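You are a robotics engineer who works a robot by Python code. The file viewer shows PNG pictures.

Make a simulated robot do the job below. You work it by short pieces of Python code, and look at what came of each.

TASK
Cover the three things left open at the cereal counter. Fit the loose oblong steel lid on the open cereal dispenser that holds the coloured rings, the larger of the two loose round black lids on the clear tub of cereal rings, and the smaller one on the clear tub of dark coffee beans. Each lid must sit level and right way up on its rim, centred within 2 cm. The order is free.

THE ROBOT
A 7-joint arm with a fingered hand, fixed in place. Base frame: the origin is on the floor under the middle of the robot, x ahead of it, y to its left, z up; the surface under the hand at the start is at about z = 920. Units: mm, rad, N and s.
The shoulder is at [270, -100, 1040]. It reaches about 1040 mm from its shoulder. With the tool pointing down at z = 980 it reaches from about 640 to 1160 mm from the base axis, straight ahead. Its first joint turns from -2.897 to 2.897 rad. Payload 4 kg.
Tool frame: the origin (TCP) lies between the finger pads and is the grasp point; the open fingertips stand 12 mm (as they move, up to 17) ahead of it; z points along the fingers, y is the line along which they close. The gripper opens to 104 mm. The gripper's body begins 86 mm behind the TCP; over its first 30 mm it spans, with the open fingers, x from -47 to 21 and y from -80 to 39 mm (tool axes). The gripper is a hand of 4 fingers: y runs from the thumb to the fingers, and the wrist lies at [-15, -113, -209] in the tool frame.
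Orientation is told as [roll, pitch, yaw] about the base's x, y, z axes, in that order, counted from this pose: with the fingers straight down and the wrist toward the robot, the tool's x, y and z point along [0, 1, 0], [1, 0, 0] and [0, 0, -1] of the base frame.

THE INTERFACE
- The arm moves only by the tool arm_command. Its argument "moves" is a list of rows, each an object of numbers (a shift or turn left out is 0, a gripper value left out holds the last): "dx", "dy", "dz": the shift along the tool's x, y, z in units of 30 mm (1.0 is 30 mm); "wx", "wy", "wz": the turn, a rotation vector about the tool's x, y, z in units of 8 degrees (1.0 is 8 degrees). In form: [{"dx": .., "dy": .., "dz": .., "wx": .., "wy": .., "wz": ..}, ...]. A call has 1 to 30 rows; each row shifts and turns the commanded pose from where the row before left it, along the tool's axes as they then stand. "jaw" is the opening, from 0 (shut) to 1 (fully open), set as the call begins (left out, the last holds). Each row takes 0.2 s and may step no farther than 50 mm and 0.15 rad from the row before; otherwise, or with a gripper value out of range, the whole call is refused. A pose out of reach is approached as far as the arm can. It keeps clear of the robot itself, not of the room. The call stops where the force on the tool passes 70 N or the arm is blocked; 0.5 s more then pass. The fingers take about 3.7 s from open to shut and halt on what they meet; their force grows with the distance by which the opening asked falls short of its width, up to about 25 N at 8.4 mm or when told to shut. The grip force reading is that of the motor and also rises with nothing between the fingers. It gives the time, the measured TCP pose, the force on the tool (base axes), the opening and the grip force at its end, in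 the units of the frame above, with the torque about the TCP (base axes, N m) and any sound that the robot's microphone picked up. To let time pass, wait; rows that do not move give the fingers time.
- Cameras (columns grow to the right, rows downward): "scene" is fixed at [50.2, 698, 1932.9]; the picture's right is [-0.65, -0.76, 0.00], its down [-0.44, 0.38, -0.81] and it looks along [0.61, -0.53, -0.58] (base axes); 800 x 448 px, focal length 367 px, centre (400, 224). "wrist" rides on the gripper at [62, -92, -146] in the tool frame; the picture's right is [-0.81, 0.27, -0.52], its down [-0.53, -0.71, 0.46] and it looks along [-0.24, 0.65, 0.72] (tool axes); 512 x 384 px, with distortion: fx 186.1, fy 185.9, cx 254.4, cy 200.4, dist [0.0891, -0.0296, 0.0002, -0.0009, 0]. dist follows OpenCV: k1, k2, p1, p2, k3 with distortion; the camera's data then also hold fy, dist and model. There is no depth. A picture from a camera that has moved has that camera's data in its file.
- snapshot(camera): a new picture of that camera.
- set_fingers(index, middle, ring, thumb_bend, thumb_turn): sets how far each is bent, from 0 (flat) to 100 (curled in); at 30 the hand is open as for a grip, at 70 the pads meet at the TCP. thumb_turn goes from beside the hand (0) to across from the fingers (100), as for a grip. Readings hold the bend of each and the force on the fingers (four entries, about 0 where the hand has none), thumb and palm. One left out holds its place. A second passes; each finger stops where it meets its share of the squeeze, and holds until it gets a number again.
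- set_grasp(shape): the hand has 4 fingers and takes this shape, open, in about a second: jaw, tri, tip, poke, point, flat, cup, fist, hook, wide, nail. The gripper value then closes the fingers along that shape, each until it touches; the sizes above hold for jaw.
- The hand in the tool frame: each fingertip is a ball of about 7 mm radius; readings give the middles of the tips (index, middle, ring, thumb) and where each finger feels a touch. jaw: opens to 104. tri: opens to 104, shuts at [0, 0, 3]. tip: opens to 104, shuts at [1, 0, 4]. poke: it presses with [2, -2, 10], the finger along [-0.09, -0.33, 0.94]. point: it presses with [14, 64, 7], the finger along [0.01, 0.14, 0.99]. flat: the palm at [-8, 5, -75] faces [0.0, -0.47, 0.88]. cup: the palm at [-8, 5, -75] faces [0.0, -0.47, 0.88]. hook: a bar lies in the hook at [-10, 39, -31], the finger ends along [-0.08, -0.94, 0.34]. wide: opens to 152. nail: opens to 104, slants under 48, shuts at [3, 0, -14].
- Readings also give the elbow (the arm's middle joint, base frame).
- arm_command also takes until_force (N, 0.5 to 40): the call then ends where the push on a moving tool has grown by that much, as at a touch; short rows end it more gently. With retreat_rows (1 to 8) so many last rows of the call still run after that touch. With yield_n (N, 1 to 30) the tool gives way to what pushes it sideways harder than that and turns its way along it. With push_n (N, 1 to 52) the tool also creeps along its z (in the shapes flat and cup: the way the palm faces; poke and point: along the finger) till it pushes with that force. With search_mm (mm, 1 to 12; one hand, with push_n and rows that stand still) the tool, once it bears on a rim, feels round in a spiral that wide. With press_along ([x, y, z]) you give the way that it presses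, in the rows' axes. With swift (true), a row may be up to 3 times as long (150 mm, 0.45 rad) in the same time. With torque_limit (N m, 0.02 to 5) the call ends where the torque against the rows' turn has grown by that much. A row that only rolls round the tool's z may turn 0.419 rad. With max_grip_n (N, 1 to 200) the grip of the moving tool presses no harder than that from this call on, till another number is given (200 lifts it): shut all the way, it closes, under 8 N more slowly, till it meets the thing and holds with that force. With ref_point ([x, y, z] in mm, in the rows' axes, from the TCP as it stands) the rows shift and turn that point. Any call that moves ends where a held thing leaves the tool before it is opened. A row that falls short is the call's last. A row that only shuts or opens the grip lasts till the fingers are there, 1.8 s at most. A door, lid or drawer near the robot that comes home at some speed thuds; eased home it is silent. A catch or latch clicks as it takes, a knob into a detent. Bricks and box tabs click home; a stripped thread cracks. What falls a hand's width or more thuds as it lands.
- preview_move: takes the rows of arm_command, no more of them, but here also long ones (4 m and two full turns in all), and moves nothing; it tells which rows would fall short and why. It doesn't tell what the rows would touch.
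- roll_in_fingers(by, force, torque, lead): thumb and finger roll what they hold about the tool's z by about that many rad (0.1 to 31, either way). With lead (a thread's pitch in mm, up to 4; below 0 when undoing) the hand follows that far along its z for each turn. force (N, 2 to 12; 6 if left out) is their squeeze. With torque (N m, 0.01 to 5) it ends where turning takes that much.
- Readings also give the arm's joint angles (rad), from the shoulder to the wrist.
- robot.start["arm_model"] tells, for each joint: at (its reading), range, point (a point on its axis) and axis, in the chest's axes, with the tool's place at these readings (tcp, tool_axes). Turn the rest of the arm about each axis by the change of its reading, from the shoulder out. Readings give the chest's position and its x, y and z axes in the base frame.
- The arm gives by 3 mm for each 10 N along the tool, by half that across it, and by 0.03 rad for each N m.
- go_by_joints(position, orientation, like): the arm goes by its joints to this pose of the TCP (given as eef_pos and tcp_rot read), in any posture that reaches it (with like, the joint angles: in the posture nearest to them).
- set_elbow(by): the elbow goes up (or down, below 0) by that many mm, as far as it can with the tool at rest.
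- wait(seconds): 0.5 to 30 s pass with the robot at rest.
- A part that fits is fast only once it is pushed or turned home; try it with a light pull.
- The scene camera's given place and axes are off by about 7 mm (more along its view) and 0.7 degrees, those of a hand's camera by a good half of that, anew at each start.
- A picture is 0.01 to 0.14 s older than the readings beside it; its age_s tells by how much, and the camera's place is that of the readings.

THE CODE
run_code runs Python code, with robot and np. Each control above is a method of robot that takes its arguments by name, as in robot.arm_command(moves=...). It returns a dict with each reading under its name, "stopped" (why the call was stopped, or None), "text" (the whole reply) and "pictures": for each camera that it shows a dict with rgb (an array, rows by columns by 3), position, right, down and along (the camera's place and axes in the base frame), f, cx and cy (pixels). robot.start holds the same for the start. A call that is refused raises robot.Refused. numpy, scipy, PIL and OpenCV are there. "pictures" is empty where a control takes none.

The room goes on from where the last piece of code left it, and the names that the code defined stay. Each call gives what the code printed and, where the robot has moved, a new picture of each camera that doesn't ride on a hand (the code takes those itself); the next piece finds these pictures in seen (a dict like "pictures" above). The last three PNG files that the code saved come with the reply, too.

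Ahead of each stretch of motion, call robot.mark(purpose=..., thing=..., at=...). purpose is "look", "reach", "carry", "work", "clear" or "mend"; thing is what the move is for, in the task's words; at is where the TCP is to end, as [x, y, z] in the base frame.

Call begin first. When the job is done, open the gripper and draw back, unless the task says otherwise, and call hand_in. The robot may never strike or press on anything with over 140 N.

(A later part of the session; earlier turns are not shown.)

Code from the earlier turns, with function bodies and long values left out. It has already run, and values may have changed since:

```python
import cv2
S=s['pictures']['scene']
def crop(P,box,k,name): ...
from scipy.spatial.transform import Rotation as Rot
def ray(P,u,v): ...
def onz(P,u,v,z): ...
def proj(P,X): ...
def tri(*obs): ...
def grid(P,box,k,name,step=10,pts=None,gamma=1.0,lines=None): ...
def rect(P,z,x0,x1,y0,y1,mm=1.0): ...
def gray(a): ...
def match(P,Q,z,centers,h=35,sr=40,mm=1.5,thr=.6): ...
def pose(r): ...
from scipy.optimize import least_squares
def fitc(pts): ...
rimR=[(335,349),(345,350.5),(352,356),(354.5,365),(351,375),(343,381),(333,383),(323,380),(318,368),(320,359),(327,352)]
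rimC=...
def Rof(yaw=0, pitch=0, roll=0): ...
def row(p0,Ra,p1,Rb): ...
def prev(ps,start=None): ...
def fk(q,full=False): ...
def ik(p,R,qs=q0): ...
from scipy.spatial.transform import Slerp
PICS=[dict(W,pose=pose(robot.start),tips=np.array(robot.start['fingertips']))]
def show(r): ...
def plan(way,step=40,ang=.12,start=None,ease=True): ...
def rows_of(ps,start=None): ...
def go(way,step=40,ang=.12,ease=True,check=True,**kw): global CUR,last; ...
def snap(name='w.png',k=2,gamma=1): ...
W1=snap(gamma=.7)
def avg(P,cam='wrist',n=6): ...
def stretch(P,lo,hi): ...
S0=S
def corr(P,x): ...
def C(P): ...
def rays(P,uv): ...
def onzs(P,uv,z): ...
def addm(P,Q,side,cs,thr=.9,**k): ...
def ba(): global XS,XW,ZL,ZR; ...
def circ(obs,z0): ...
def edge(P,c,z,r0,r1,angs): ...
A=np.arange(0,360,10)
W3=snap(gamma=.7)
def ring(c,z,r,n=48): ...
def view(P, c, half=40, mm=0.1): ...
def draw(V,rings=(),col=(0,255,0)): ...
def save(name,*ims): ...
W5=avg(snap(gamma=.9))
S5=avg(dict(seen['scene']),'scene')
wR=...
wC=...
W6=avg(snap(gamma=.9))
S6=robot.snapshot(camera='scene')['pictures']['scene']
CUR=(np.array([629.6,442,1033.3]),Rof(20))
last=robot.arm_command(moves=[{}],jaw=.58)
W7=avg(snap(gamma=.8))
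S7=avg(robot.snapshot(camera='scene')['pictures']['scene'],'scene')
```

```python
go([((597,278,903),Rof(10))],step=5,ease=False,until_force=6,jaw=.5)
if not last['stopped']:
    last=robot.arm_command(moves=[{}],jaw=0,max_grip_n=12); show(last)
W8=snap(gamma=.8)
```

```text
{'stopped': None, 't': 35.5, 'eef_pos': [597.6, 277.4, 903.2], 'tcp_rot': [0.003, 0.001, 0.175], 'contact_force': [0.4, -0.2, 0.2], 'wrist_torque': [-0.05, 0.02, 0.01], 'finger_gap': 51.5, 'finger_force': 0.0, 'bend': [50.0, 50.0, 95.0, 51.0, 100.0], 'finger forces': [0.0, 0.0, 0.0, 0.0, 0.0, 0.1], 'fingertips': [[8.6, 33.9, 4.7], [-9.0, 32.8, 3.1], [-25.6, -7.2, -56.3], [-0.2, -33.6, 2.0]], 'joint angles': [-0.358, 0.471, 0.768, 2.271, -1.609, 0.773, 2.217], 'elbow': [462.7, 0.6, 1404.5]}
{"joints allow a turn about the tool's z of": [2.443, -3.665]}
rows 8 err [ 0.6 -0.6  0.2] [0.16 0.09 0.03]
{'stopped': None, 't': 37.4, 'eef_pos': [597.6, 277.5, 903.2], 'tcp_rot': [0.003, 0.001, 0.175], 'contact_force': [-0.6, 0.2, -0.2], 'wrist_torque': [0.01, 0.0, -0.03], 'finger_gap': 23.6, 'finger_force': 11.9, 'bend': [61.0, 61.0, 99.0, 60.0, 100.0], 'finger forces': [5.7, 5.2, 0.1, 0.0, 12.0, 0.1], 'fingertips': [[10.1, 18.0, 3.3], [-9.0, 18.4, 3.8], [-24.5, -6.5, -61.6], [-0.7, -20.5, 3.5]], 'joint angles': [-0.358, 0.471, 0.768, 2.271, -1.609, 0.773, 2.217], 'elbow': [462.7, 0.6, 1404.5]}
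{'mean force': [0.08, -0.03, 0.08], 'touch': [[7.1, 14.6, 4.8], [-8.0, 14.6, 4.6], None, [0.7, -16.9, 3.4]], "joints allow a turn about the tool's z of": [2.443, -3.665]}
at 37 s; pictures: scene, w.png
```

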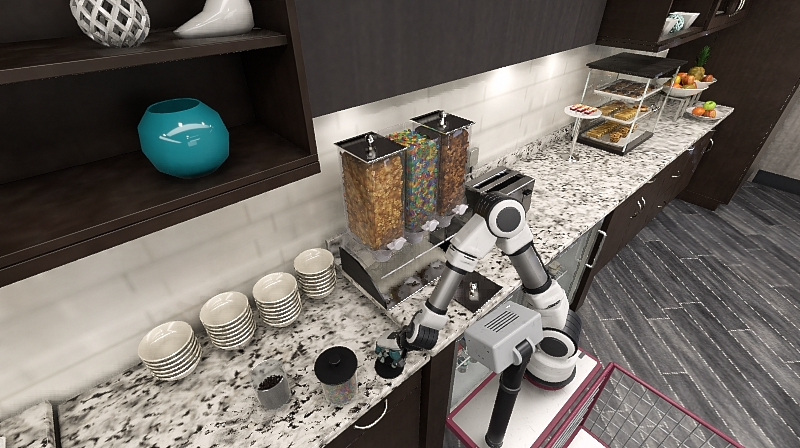

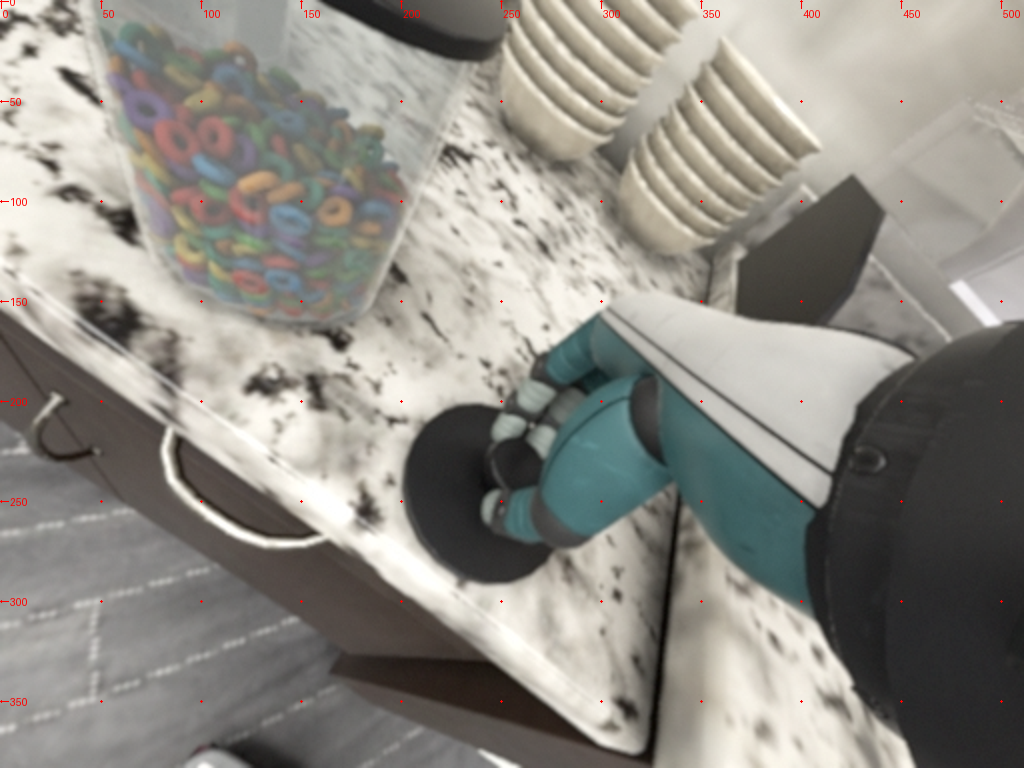

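```python
robot.mark(purpose='carry',thing='smaller round black lid',at=[743,603,1019])
go([((600,278,980),Rof(10)),((630,310,1075),Rof(14)),((690,420,1100),Rof(22)),((745,525,1068),Rof(28))],step=26)
W9=avg(snap(gamma=1))
grid(C(W9),(115,155,245,290),8,'a.png',gamma=1.5)
grid(C(W6),(155,85,255,195),9,'b.png',gamma=1.5,pts=ring((742.8,603),990.6,48,24))
```

```text
{'stopped': None, 't': 42.0, 'eef_pos': [744.6, 525.5, 1067.7], 'tcp_rot': [0.0, -0.006, 0.491], 'contact_force': [-0.8, -0.1, -0.2], 'wrist_torque': [-0.05, 0.01, -0.03], 'finger_gap': 22.1, 'finger_force': 12.6, 'bend': [61.0, 61.0, 100.0, 60.0, 100.0], 'finger forces': [8.1, 6.6, 0.0, 0.1, 13.0, 0.0], 'fingertips': [[8.7, 18.0, 5.5], [-8.3, 18.9, 4.1], [-26.0, -3.7, -66.2], [-0.7, -20.5, 3.5]], 'joint angles': [-0.543, 0.833, 0.874, 1.154, -1.173, 1.016, 1.047], 'elbow': [536.1, 96.4, 1308.1]}
{'touch': [[7.6, 13.9, 4.9], [-7.0, 14.3, 4.4], None, [0.6, -16.2, 3.8]], "joints allow a turn about the tool's z of": [1.047, -1.571]}
rows 19 err [-0.4  0.5 -0.3] [ 0.16 -0.3   0.13]
at 42 s; pictures: scene, w.png, a.png, b.png
```

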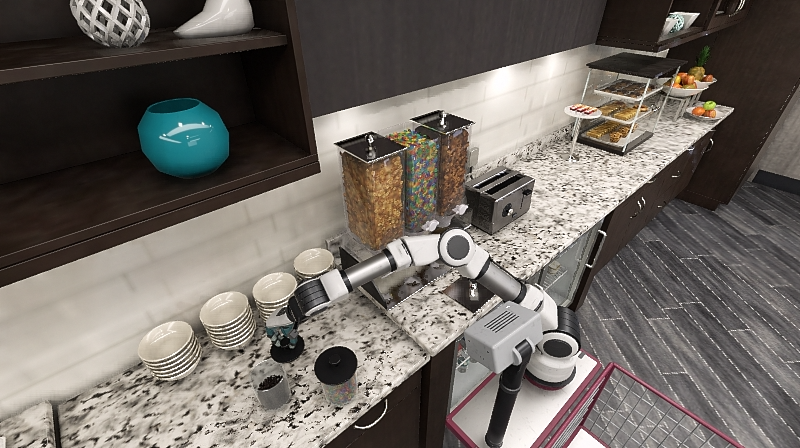

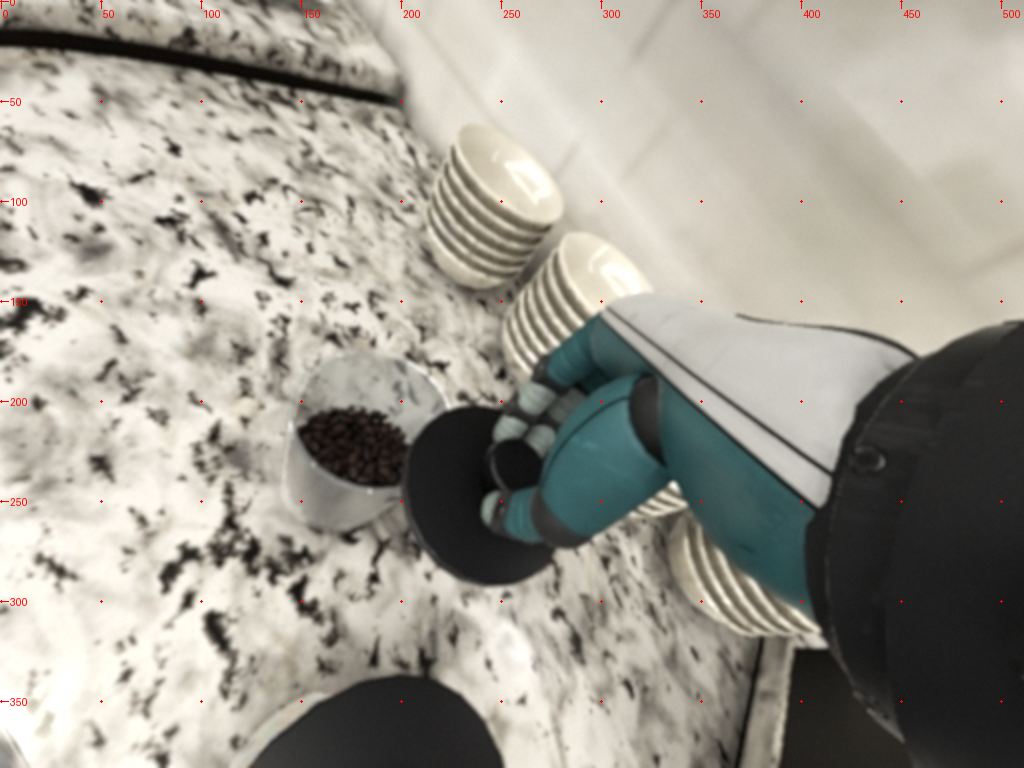

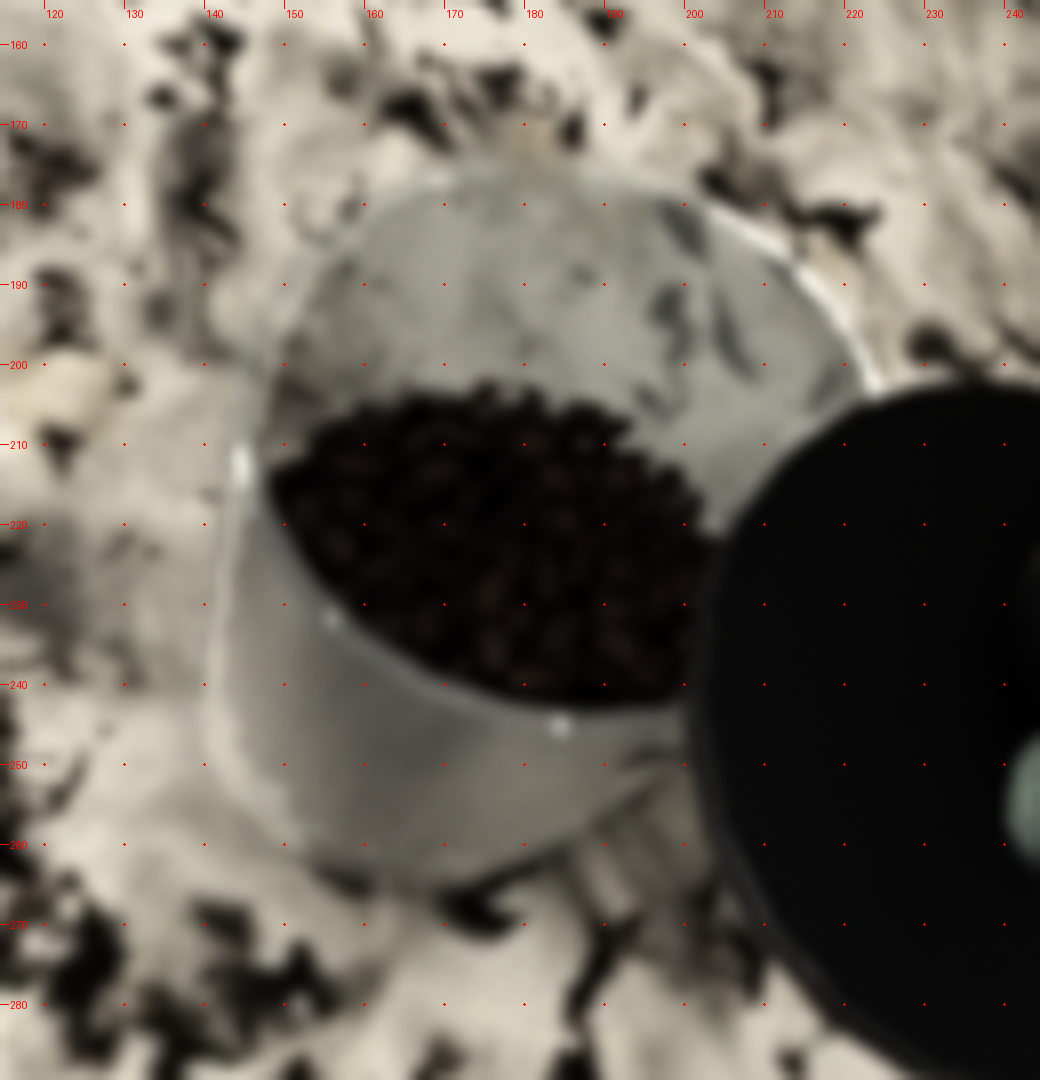

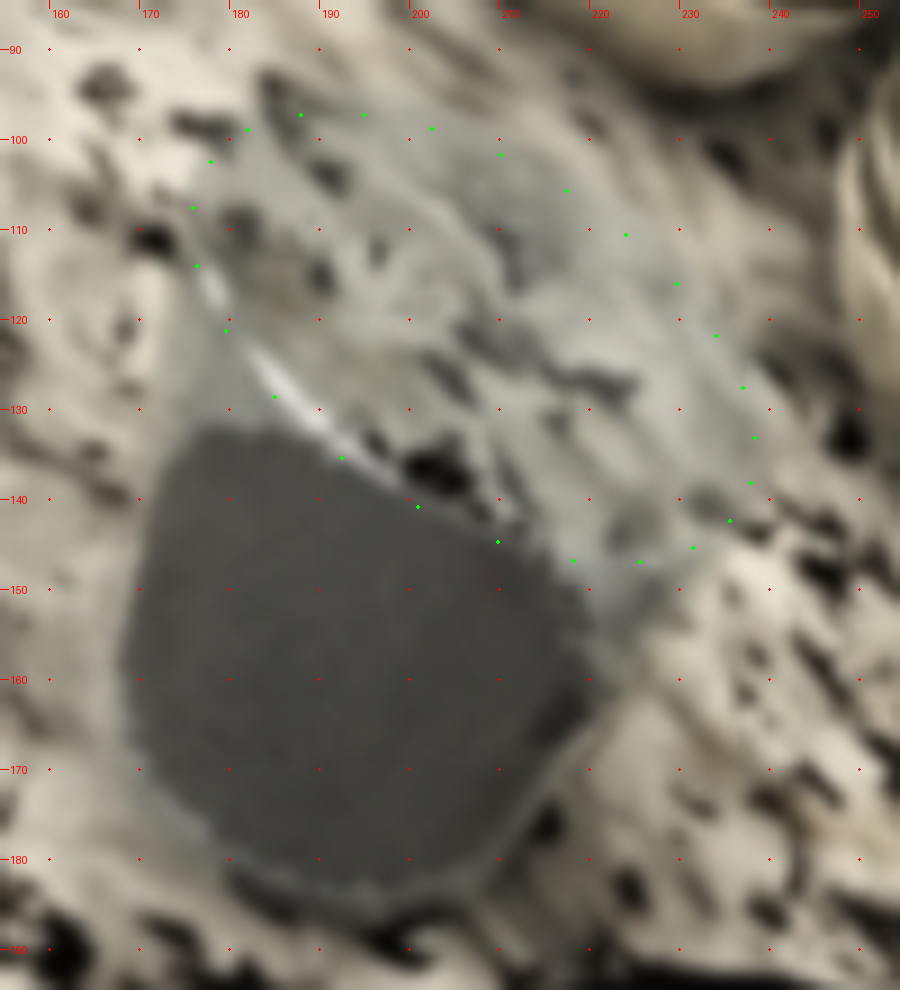

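```python
cs3=[(620,570),(640,640),(700,720),(640,700),(780,770),(700,780),(600,700),(850,790)]
addm(W9,S0,'L',cs3,h=28,thr=.85); addm(W9,W5,'L',cs3,h=28,thr=.85); addm(W9,W6,'L',cs3,h=28,thr=.85); ba()
w9=[(144.7,212),(146.5,199),(152,188),(160,180.5),(169,177),(181,175.5),(193,177.3),(204,181),(212,185.7),(219,193),(223.5,202),(149,223),(156,232),(167,239.5),(176,243),(185,244.3),(196,244)]
w6=[(178,116.5),(183,124),(189,131),(197,137.5),(210,144)]
print(circ([(W9,w9),(W5,wC),(S0,rimC),(W6,w6)],992))
def ell(obs):
    def f(q):
        o=[]
        for P,uv in obs:
            d=onzs(C(P),uv,q[2])[:,:2]-q[:2]; a=np.arctan2(d[:,1],d[:,0])
            o.append(np.linalg.norm(d,axis=1)-q[3]-q[4]*np.cos(2*a)-q[5]*np.sin(2*a))
        return np.concatenate(o)
    r=least_squares(f,[743,603,992,47,0,0],loss='soft_l1'); return r.x.round(1),r.fun.std()
print(ell([(W9,w9),(W5,wC),(S0,rimC),(W6,w6)]))
for z in (988,992,996): print(z,np.round(np.hstack(cv2.fitEllipse(onzs(C(W9),w9,z)[:,:2].astype(np.float32))),1))
zz=1067.7-28.3+3
print('lid in hand',fitc(onzs(C(W9),edge(W9,(744,525),zz,42,54,np.arange(130,270,8)),zz)))
S9=seen['scene'];print(fitc(onzs(C(S9),edge(S9,(744,525),zz,42,56,np.arange(80,300,8)),zz)))
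save('a.png',rect(C(W9),992,670,820,525,675,.22),rect(C(S5),992,670,820,525,675,.22))
```

```text
L 4
L 7
L 7
XW [-0.5566  2.3886  0.459  -0.0006 -0.0052  0.0113] XS [ 2.5586  4.5541 -4.566   0.0019 -0.0033  0.011 ] 873.5146497437632 919.6886536877962 rms 0.5312248890713503
(array([742.6, 599.9, 993. ,  48.2]), 1.94)
(array([742.6, 599.9, 993.1,  48.2,   0.2,  -0.1]), np.float64(1.9385256680648706))
988 [745.1 601.5  98.4  99.7  87.1]
992 [743.1 600.3  96.6  97.9  87.1]
996 [741.1 599.1  94.8  96.1  87.1]
lid in hand (array([747.4, 525.3,  49.3]), 0.34)
(array([745.7, 525.9,  48.3]), 1.75)
at 42 s; pictures: a.png
```

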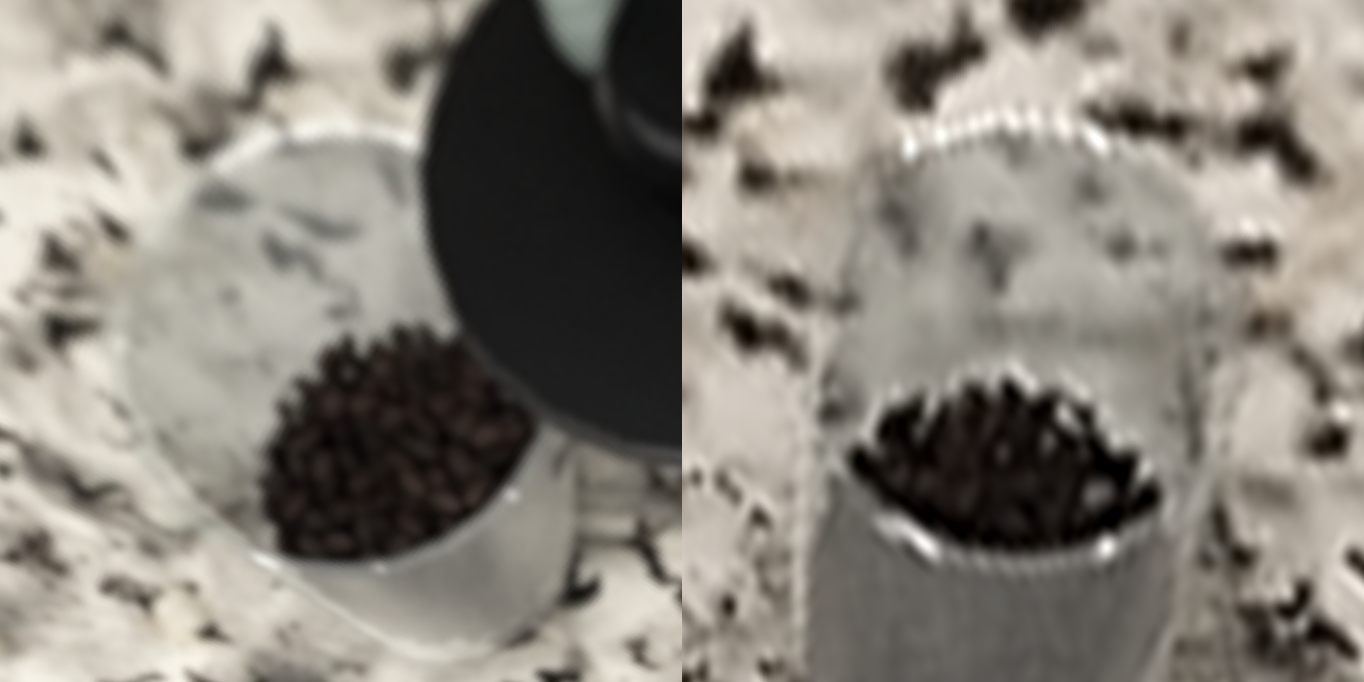

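```python
robot.mark(purpose='carry',thing='smaller round black lid',at=[742,600,1021])
go([((742,589,1052),Rof(28)),((741.6,599.6,1034),Rof(28))],step=16)
go([((741.4,599.6,1014),Rof(28))],step=2,ease=False,until_force=2.5)
W10=avg(snap(gamma=.9)); S10=robot.snapshot(camera='scene')['pictures']['scene']
grid(C(S10),(225,320,335,420),9,'a.png',gamma=.8,pts=ring((742.6,599.9),993,48.2,24))
grid(C(W10),(160,185,300,320),7,'b.png',gamma=.8,pts=ring((742.6,599.9),993,48.2,24))
```

```text
{'stopped': None, 't': 44.0, 'eef_pos': [742.0, 599.7, 1034.1], 'tcp_rot': [0.0, -0.006, 0.491], 'contact_force': [0.3, 0.4, 0.2], 'wrist_torque': [-0.01, 0.0, 0.03], 'finger_gap': 22.1, 'finger_force': 12.3, 'bend': [61.0, 61.0, 100.0, 60.0, 100.0], 'finger forces': [8.2, 6.4, 0.1, 0.1, 13.2, 0.0], 'fingertips': [[8.7, 18.0, 5.5], [-8.3, 18.9, 4.1], [-26.0, -3.7, -66.2], [-0.7, -20.5, 3.5]], 'joint angles': [-0.73, 1.016, 0.845, 0.843, -1.222, 1.089, 0.984], 'elbow': [528.6, 172.3, 1242.9]}
{'touch': [[7.6, 14.1, 4.6], [-7.4, 13.7, 5.0], None, [0.8, -16.1, 3.7]], "joints allow a turn about the tool's z of": [0.524, -1.222]}
rows 8 err [0.4 0.1 0.1] [ 0.16 -0.3   0.13]
{'stopped': "stopped in row 9: the force on the tool changed by as much as was asked; the commanded pose now lies on the row's line, as far along as the tool got", 't': 46.4, 'eef_pos': [741.4, 600.3, 1024.1], 'tcp_rot': [0.002, -0.004, 0.491], 'contact_force': [-0.4, 0.1, 1.1], 'wrist_torque': [-0.06, 0.08, 0.03], 'finger_gap': 21.4, 'finger_force': 12.4, 'bend': [62.0, 62.0, 100.0, 61.0, 100.0], 'finger forces': [7.0, 5.4, 0.0, 0.1, 12.5, 0.1], 'fingertips': [[9.7, 17.3, 3.9], [-9.6, 18.2, 3.5], [-26.0, -3.7, -66.2], [1.1, -22.3, 3.0]], 'joint angles': [-0.728, 1.019, 0.833, 0.864, -1.223, 1.07, 1.004], 'elbow': [533.0, 170.3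, 1238.9]}
{'touch': [[6.8, 12.7, 3.7], [-7.7, 13.3, 4.2], None, [0.6, -16.9, 4.0]], "joints allow a turn about the tool's z of": [0.524, -1.222], 'stopped in row 9': "the force on the tool changed by as much as was asked; the commanded pose now lies on the row's line, as far along as the tool got"}
rows 11 err [ 0.   0.7 10.1] [ 0.21 -0.15  0.13]
at 46 s; pictures: scene, w.png, a.png, b.png
```

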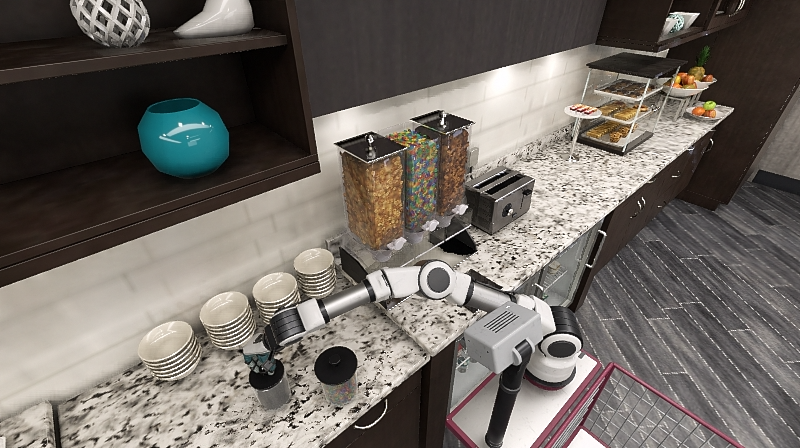

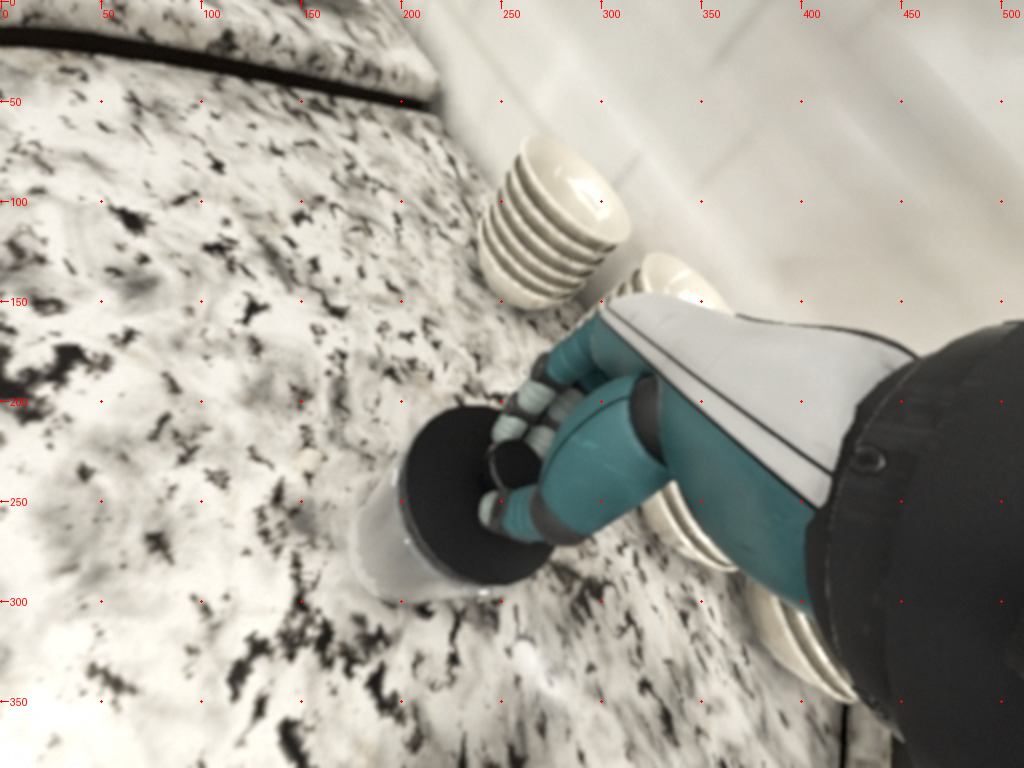

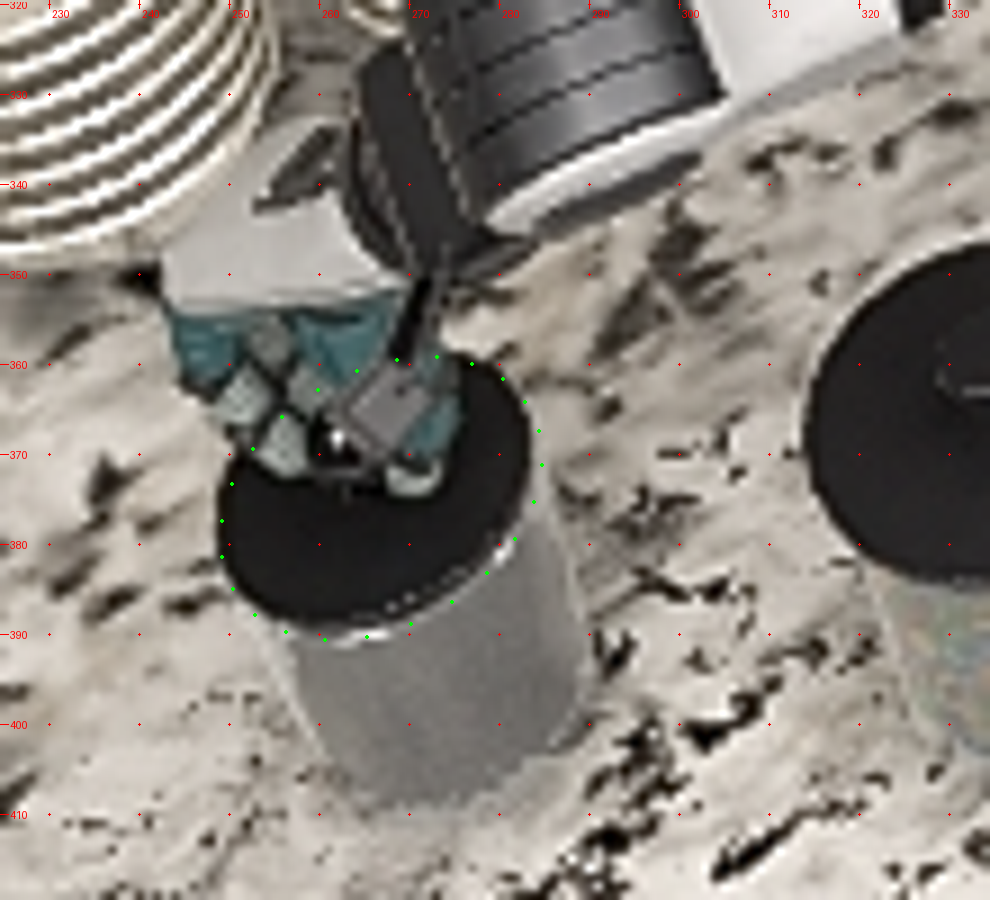

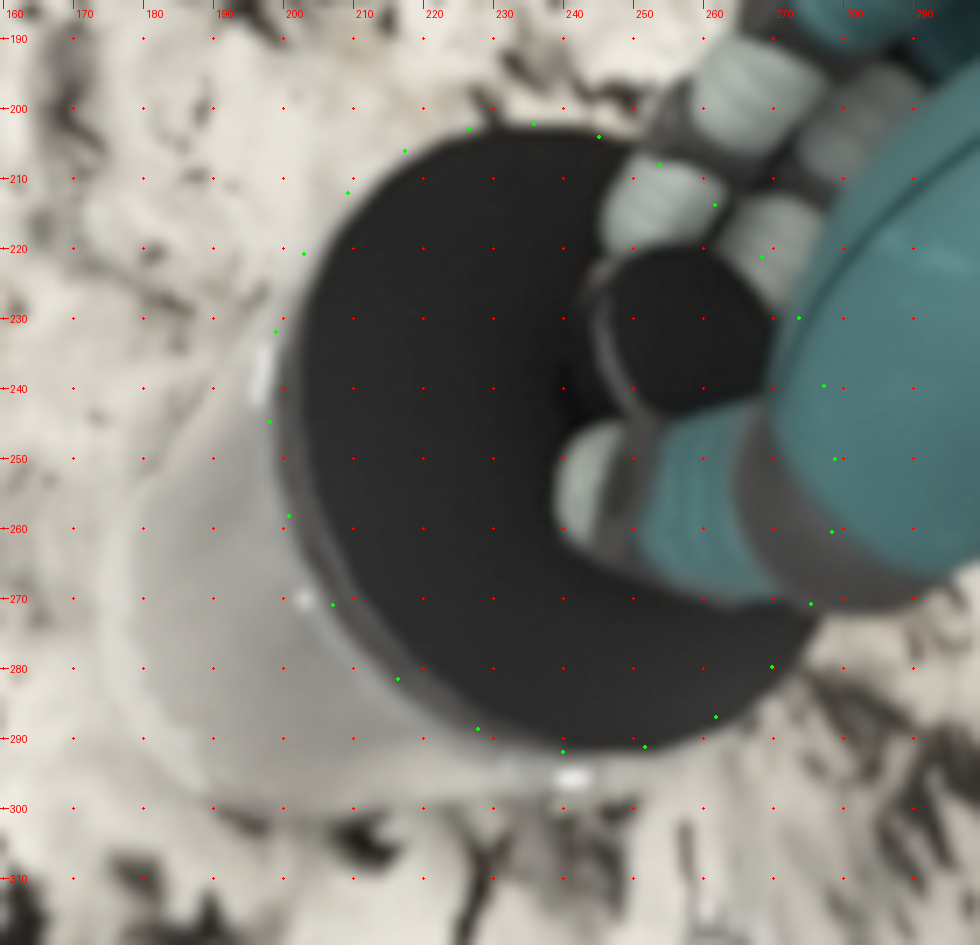

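```python
for z in (992,994,996):
    a=onzs(C(W10),[(197,238),(203,270),(241.5,295.7)],z)[:,:2]; b=onzs(C(W9),[(144.7,212.5),(156,232),(184.5,245)],z)[:,:2]
    c9=fitc(onzs(C(W9),w9,z))[0]
    print(z,c9,a.round(1).tolist(),b.round(1).tolist(),np.linalg.norm(a-c9[:2],axis=1).round(1),np.linalg.norm(b-c9[:2],axis=1).round(1))
bot=[(199,245),(200.5,257),(205,268),(212,278),(222,286),(232,290.5),(243,292.3),(255,291.5)]
top=[(202.5,235),(203,248),(208,264),(216,277),(228,287),(265,287),(274,278),(205,222),(213,211),(225,204),(237,202.5),(247,204.5)]
for z in (994,996): print(z,fitc(onzs(C(W10),bot,z)),fitc(onzs(C(W10),top,z+6)))
```

```text
992 [743.1 600.2  48.7] [[704.1, 630.1], [692.3, 602.7], [708.2, 562.2]] [[696.7, 616.8], [694.9, 591.4], [711.3, 562.8]] [49.1 50.9 51.6] [49.3 49.  49.1]
994 [742.1 599.6  48.2] [[703.2, 629.8], [691.6, 602.8], [707.3, 562.7]] [[696.1, 616.1], [694.3, 590.9], [710.5, 562.5]] [49.3 50.6 50.7] [48.8 48.6 48.7]
996 [741.1 599.   47.8] [[702.4, 629.6], [690.9, 602.9], [706.4, 563.3]] [[695.6, 615.4], [693.7, 590.4], [709.8, 562.3]] [49.4 50.4 49.8] [48.4 48.1 48.2]
994 (array([741.5, 599. ,  47.5]), 0.31) (array([741.1, 598.3,  46.5]), 0.47)
996 (array([740.2, 599.1,  46.9]), 0.31) (array([739.8, 598.4,  45.9]), 0.46)
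at 46 s; pictures: none, as the robot has not moved
```

```python
W0=PICS[0]
for n,o in dict(barL=((S,380.5,278.3),(W0,156,198)),barR=((S,470.5,224.3),(W0,328,295)),baseL=((S,386.5,309.5),(W0,134,233)),baseR=((S,476.5,250.5),(W0,297,315)),knobL=((S,398.5,244),(W0,207,194),(W1,409,80))).items(): print(n,tri(*[(C(P),u,v) for P,u,v in o]))
LL=[(333,143),(371,131),(407.5,146.5),(366.5,162)];LR=[(408.5,119),(439,109),(475.5,122),(445,133)]
for z in (1460,1470,1480):
    for pts in (LL,LR):
        c=onzs(C(S0),pts,z); print(z,c[:,:2].round(0).tolist(),c.mean(0).round(1))
st=onzs(C(S0),[(441.5,291),(470.5,268),(502.5,286.5),(473,312.5)],924); print(st.round(1),st.mean(0))
qn=np.array(last['joint angles'])
def simulate(way,q,start,step=40,ang=.12):
    Q=[q]
    for p,R in plan(way,step,ang,start=start,ease=False):
        q,e=ik(p,R,q); Q.append(q)
        if e>2: print('  ik err',e,p.round())
    return np.array(Q)
for y2,turn in [(0,-92.8),(-15,-92.8),(-25,-92.8),(0,87.2),(15,87.2)]:
    R2=Rot.from_euler('y',-23,degrees=True).as_matrix()@Rof(y2); R1=Rot.from_euler('z',-turn,degrees=True).as_matrix()@R2
    way=[((742,590,1075),Rof(28)),((640,300,1110),Slerp([0,1],Rot.from_matrix([Rof(28),R1]))(.35).as_matrix()),((612,-141,1030),R1),((612,-141,949),R1)]
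    Q=simulate(way,qn,CUR); print(y2,turn,'pick',Q[-1],'maxstep',np.abs(np.diff(Q,axis=0)).max(0).round(2))
    way2=[((612,-141,1050),R1),((680,-100,1515),R2),((918,-90,1515),R2),((918,-90,1493),R2)]
    Q=simulate(way2,Q[-1],way[-1]); print('   place',Q[-1],'maxstep',np.abs(np.diff(Q,axis=0)).max(0).round(2))
    print('   ',prev(way+way2).split('\n')[0])
```

```text
barL (array([ 788.4,  152. , 1041.7]), [1.1, 1.1])
barR (array([ 778.2, -308.9, 1056.3]), [0.4, 0.4])
baseL (array([748.7, 161. , 922.7]), [2.4, 2.4])
baseR (array([ 740. , -320.7,  934.9]), [0.6, 0.6])
knobL (array([ 780. ,   74.6, 1156.3]), [1.7, 1.6, 0.1])
1460 [[1025.0, 137.0], [1024.0, -16.0], [843.0, -21.0], [842.0, 140.0]] [ 933.5   60.  1460. ]
1460 [[1024.0, -189.0], [1026.0, -352.0], [837.0, -345.0], [840.0, -189.0]] [ 931.7 -268.6 1460. ]
1470 [[1004.0, 149.0], [1003.0, -0.0], [826.0, -6.0], [825.0, 152.0]] [ 914.6   73.5 1470. ]
1470 [[1003.0, -170.0], [1005.0, -330.0], [821.0, -323.0], [823.0, -170.0]] [ 912.9 -248.  1470. ]
1480 [[983.0, 161.0], [982.0, 15.0], [809.0, 9.0], [808.0, 164.0]] [ 895.7   87.1 1480. ]
1480 [[982.0, -151.0], [984.0, -307.0], [804.0, -300.0], [806.0, -151.0]] [ 894.  -227.5 1480. ]
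[[ 682.7  -49.1  924. ]
 [ 693.  -228.4  924. ]
 [ 545.1 -238.8  924. ]
 [ 537.3  -56.6  924. ]] [ 614.5440861  -143.23437465  924.        ]
0 -92.8 pick [ 1.45  1.92  1.98  2.21 -0.83  1.38 -0.8 ] maxstep [0.27 0.18 0.21 0.2  0.08 0.13 0.18]
  ik err 4.7 [ 659. -107. 1491.]
  ik err 6.2 [ 667. -103. 1507.]
  ik err 3.9 [ 677. -101. 1514.]
   place [ 0.73  0.56  1.64  0.88 -1.14  1.22  0.42] maxstep [0.32 0.14 0.27 0.18 0.18 0.1  0.16]
    every row is in reach
-15 -92.8 pick [ 1.54  1.86  1.93  2.28 -0.89  1.22 -0.6 ] maxstep [0.29 0.18 0.23 0.19 0.08 0.12 0.17]
  ik err 8.9 [ 644. -114. 1440.]
  ik err 16.1 [ 651. -110. 1468.]
  ik err 17.7 [ 659. -107. 1491.]
  ik err 13.9 [ 667. -103. 1507.]
  ik err 5.9 [ 677. -101. 1514.]
   place [ 0.66  0.57  1.68  0.88 -1.37  1.35  0.72] maxstep [0.29 0.14 0.25 0.17 0.18 0.13 0.16]
    every row is in reach
-25 -92.8 pick [ 1.6   1.81  1.89  2.33 -0.94  1.11 -0.44] maxstep [0.3  0.18 0.25 0.2  0.08 0.12 0.17]
  ik err 9.3 [ 638. -118. 1406.]
  ik err 19.8 [ 644. -114. 1440.]
  ik err 23.9 [ 651. -110. 1468.]
  ik err 21.5 [ 659. -107. 1491.]
  ik err 13.6 [ 667. -103. 1507.]
   place [ 0.58  0.59  1.67  0.84 -1.5   1.46  0.88] maxstep [0.28 0.16 0.23 0.18 0.16 0.15 0.16]
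    every row is in reach
0 87.2 pick [-0.11  0.34  0.36  2.44 -1.07  1.32  2.82] maxstep [0.05 0.13 0.05 0.16 0.05 0.07 0.15]
   place [-0.4   0.28 -0.65  0.88  0.34  0.99 -0.16] maxstep [0.16 0.18 0.13 0.17 0.27 0.09 0.2 ]
    every row is in reach
15 87.2 pick [-0.08  0.29  0.4   2.52 -1.22  1.25  2.68] maxstep [0.05 0.14 0.05 0.17 0.08 0.07 0.17]
   place [-0.42  0.35 -0.88  0.82  0.74  1.12 -0.56] maxstep [0.35 0.25 0.26 0.19 0.46 0.1  0.23]
    every row is in reach
at 46 s; pictures: scene
```

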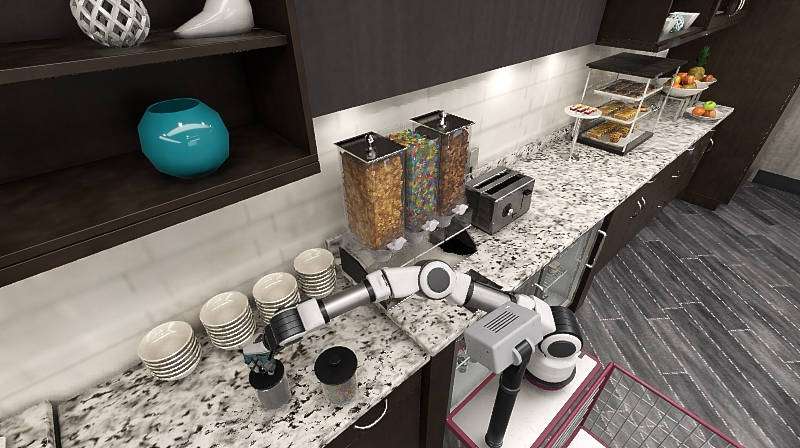

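```python
CUR=(np.array([741.4,599.9,1023.8]),Rof(28))
R2=Rot.from_euler('y',-23,degrees=True).as_matrix()@Rof(4); R1=Rot.from_euler('z',-87.2,degrees=True).as_matrix()@R2
sl=Slerp([0,1],Rot.from_matrix([Rof(28),R1]))
robot.mark(purpose='clear',thing='smaller round black lid',at=[741,599,1052])
last=robot.arm_command(moves=[{}],jaw=.5); show(last)
go([((741,599,1052),Rof(28))],step=8,ease=False)
robot.mark(purpose='reach',thing='oblong steel lid',at=[612,-141,949])
go([((705,510,1100),sl(.1).as_matrix()),((635,250,1105),sl(.45).as_matrix()),((613,-80,1040),sl(.96).as_matrix()),((612,-134,992),R1)],step=34,ang=.1)
W11=avg(snap(gamma=1)); S11=avg(robot.snapshot(camera='scene')['pictures']['scene'],'scene')
grid(C(S11),(230,330,370,420),9,'a.png',gamma=.8)
```

```text
{'stopped': None, 't': 47.6, 'eef_pos': [742.6, 599.0, 1023.4], 'tcp_rot': [0.001, -0.001, 0.492], 'contact_force': [-0.5, -0.5, 0.2], 'wrist_torque': [-0.01, 0.01, -0.01], 'finger_gap': 52.5, 'finger_force': 0.1, 'bend': [50.0, 50.0, 95.0, 51.0, 100.0], 'finger forces': [0.1, 0.0, 0.0, 0.1, 0.0, 0.1], 'fingertips': [[8.9, 32.8, 4.1], [-8.6, 32.6, 4.1], [-25.0, -7.2, -55.5], [-0.3, -33.6, 3.7]], 'joint angles': [-0.726, 1.018, 0.833, 0.867, -1.222, 1.07, 1.004], 'elbow': [532.1, 171.0, 1236.4]}
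{'mean force': [-0.07, -0.06, 0.18], "joints allow a turn about the tool's z of": [0.524, -1.222]}
{'stopped': None, 't': 48.9, 'eef_pos': [741.0, 597.7, 1051.0], 'tcp_rot': [0.001, -0.001, 0.492], 'contact_force': [0.1, -0.9, 0.2], 'wrist_torque': [-0.03, 0.02, -0.01], 'finger_gap': 52.9, 'finger_force': 0.0, 'bend': [50.0, 50.0, 95.0, 51.0, 100.0], 'finger forces': [0.0, 0.1, 0.0, 0.1, 0.0, 0.0], 'fingertips': [[8.9, 32.8, 4.1], [-8.6, 32.6, 4.1], [-25.0, -7.2, -55.5], [-0.3, -33.6, 3.7]], 'joint angles': [-0.738, 1.002, 0.84, 0.813, -1.196, 1.112, 0.953], 'elbow': [523.0, 171.2, 1245.4]}
{"joints allow a turn about the tool's z of": [0.524, -1.222]}
rows 4 err [ 0.  -1.3 -1. ] [ 0.08 -0.02  0.19]
{'stopped': None, 't': 55.1, 'eef_pos': [612.9, -134.4, 989.0], 'tcp_rot': [-0.029, -0.401, -1.444], 'contact_force': [-0.3, -1.0, -0.2], 'wrist_torque': [0.03, 0.01, -0.01], 'finger_gap': 52.8, 'finger_force': 0.1, 'bend': [50.0, 50.0, 95.0, 51.0, 100.0], 'finger forces': [0.0, 0.1, 0.0, 0.0, 0.0, 0.0], 'fingertips': [[8.9, 32.8, 4.1], [-8.6, 32.6, 4.1], [-25.0, -7.2, -55.5], [-0.3, -33.6, 3.7]], 'joint angles': [-0.127, 0.213, 0.354, 2.428, -1.044, 1.342, 2.651], 'elbow': [392.5, -69.5, 1445.1]}
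{"joints allow a turn about the tool's z of": [2.793, -0.349]}
rows 26 err [ 0.9 -0.4 -3. ] [-0.03 -0.04  0.13]
at 55 s; pictures: scene, w.png, a.png
```

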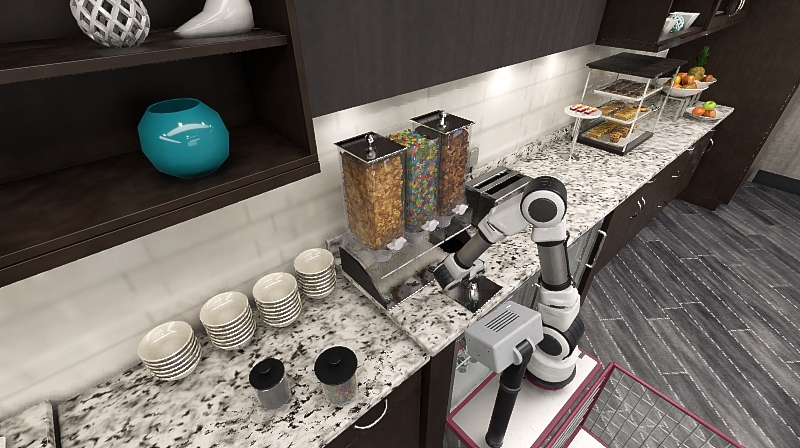

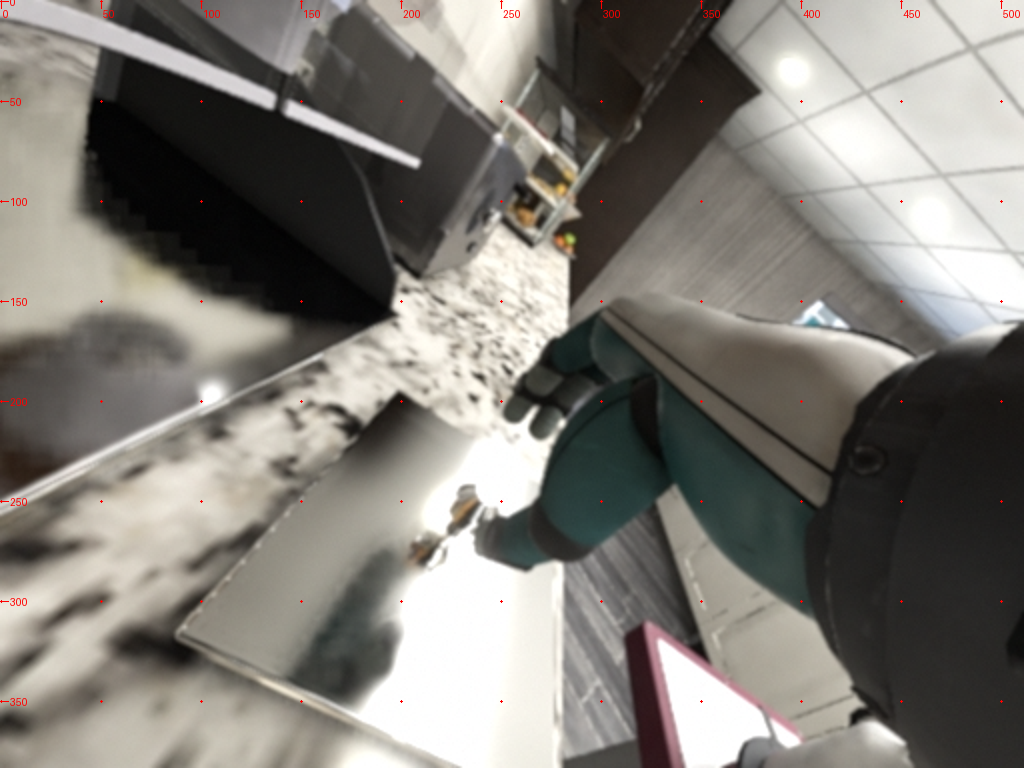

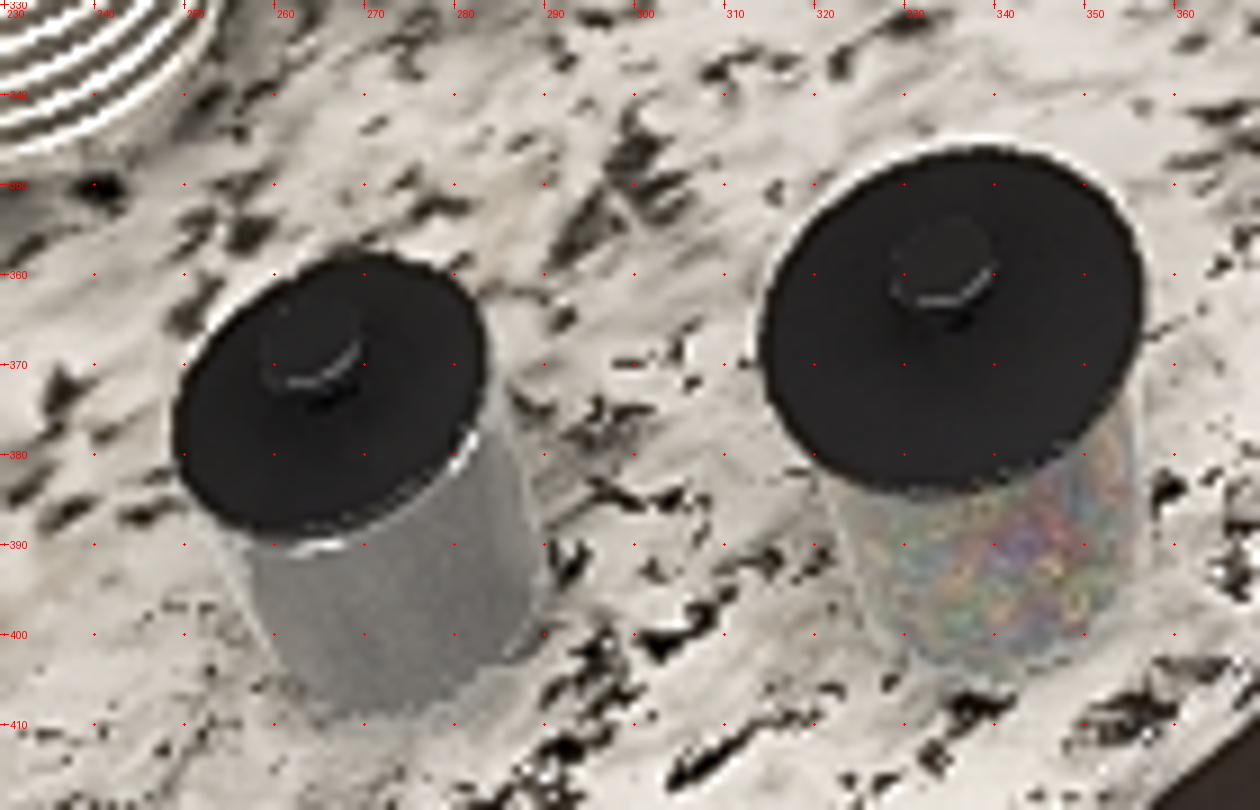

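```python
cr=[(715,-80),(715,-120),(718,-160),(718,-200),(710,-260),(680,-280),(700,-320),(650,-330),(690,-370)]
addm(W11,S0,'R',cr,h=22,thr=.8); addm(W11,W3,'R',cr[:5],h=22,thr=.8); ba()
print('barR',tri((C(S0),470.5,224.3),(C(W0),328,295),(C(W11),209.5,81.5)),'baseR',tri((C(S0),476.5,250.5),(C(W0),297,315),(C(W11),198,156.5)))
print('c1',tri((C(S0),441.5,291),(C(W0),200,298.5),(C(W11),88,316)),'c2',tri((C(S0),470.5,268),(C(W0),263.5,322),(C(W11),199.5,194.5),(C(W1),384,339)))
save('a.png',rect(C(W11),924,520,720,-260,-20,.36),rect(C(W3),924,520,720,-260,-20,.36))
ck=(612,-141)
save('b.png',draw(view(W11,(*ck,935),50,.14),[ring(ck,924,5,12),ring(ck,946,13,24)]),draw(view(W3,(*ck,935),50,.14),[ring(ck,924,5,12),ring(ck,946,13,24)]))
grid(C(W11),(70,180,300,384),5,'c.png',gamma=2)
```

```text
R 9
R 0
XW [-0.8871  2.2229 -0.2207 -0.0009 -0.005   0.0112] XS [ 3.7447  4.6823 -4.4703  0.0016 -0.0039  0.0119] 873.8733505231878 919.6490096601793 rms 0.5190597968508242
barR (array([ 782.9, -318.6, 1047. ]), [1.7, 0.3, 1.5]) baseR (array([ 741.9, -324.8,  929.7]), [0.7, 0.7, 0.5])
c1 (array([678.7, -44. , 930.2]), [0.6, 1.8, 2.0]) c2 (array([ 689.6, -223.2,  926.8]), [1.4, 0.6, 1.0, 1.6])
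at 55 s; pictures: a.png, b.png, c.png
```

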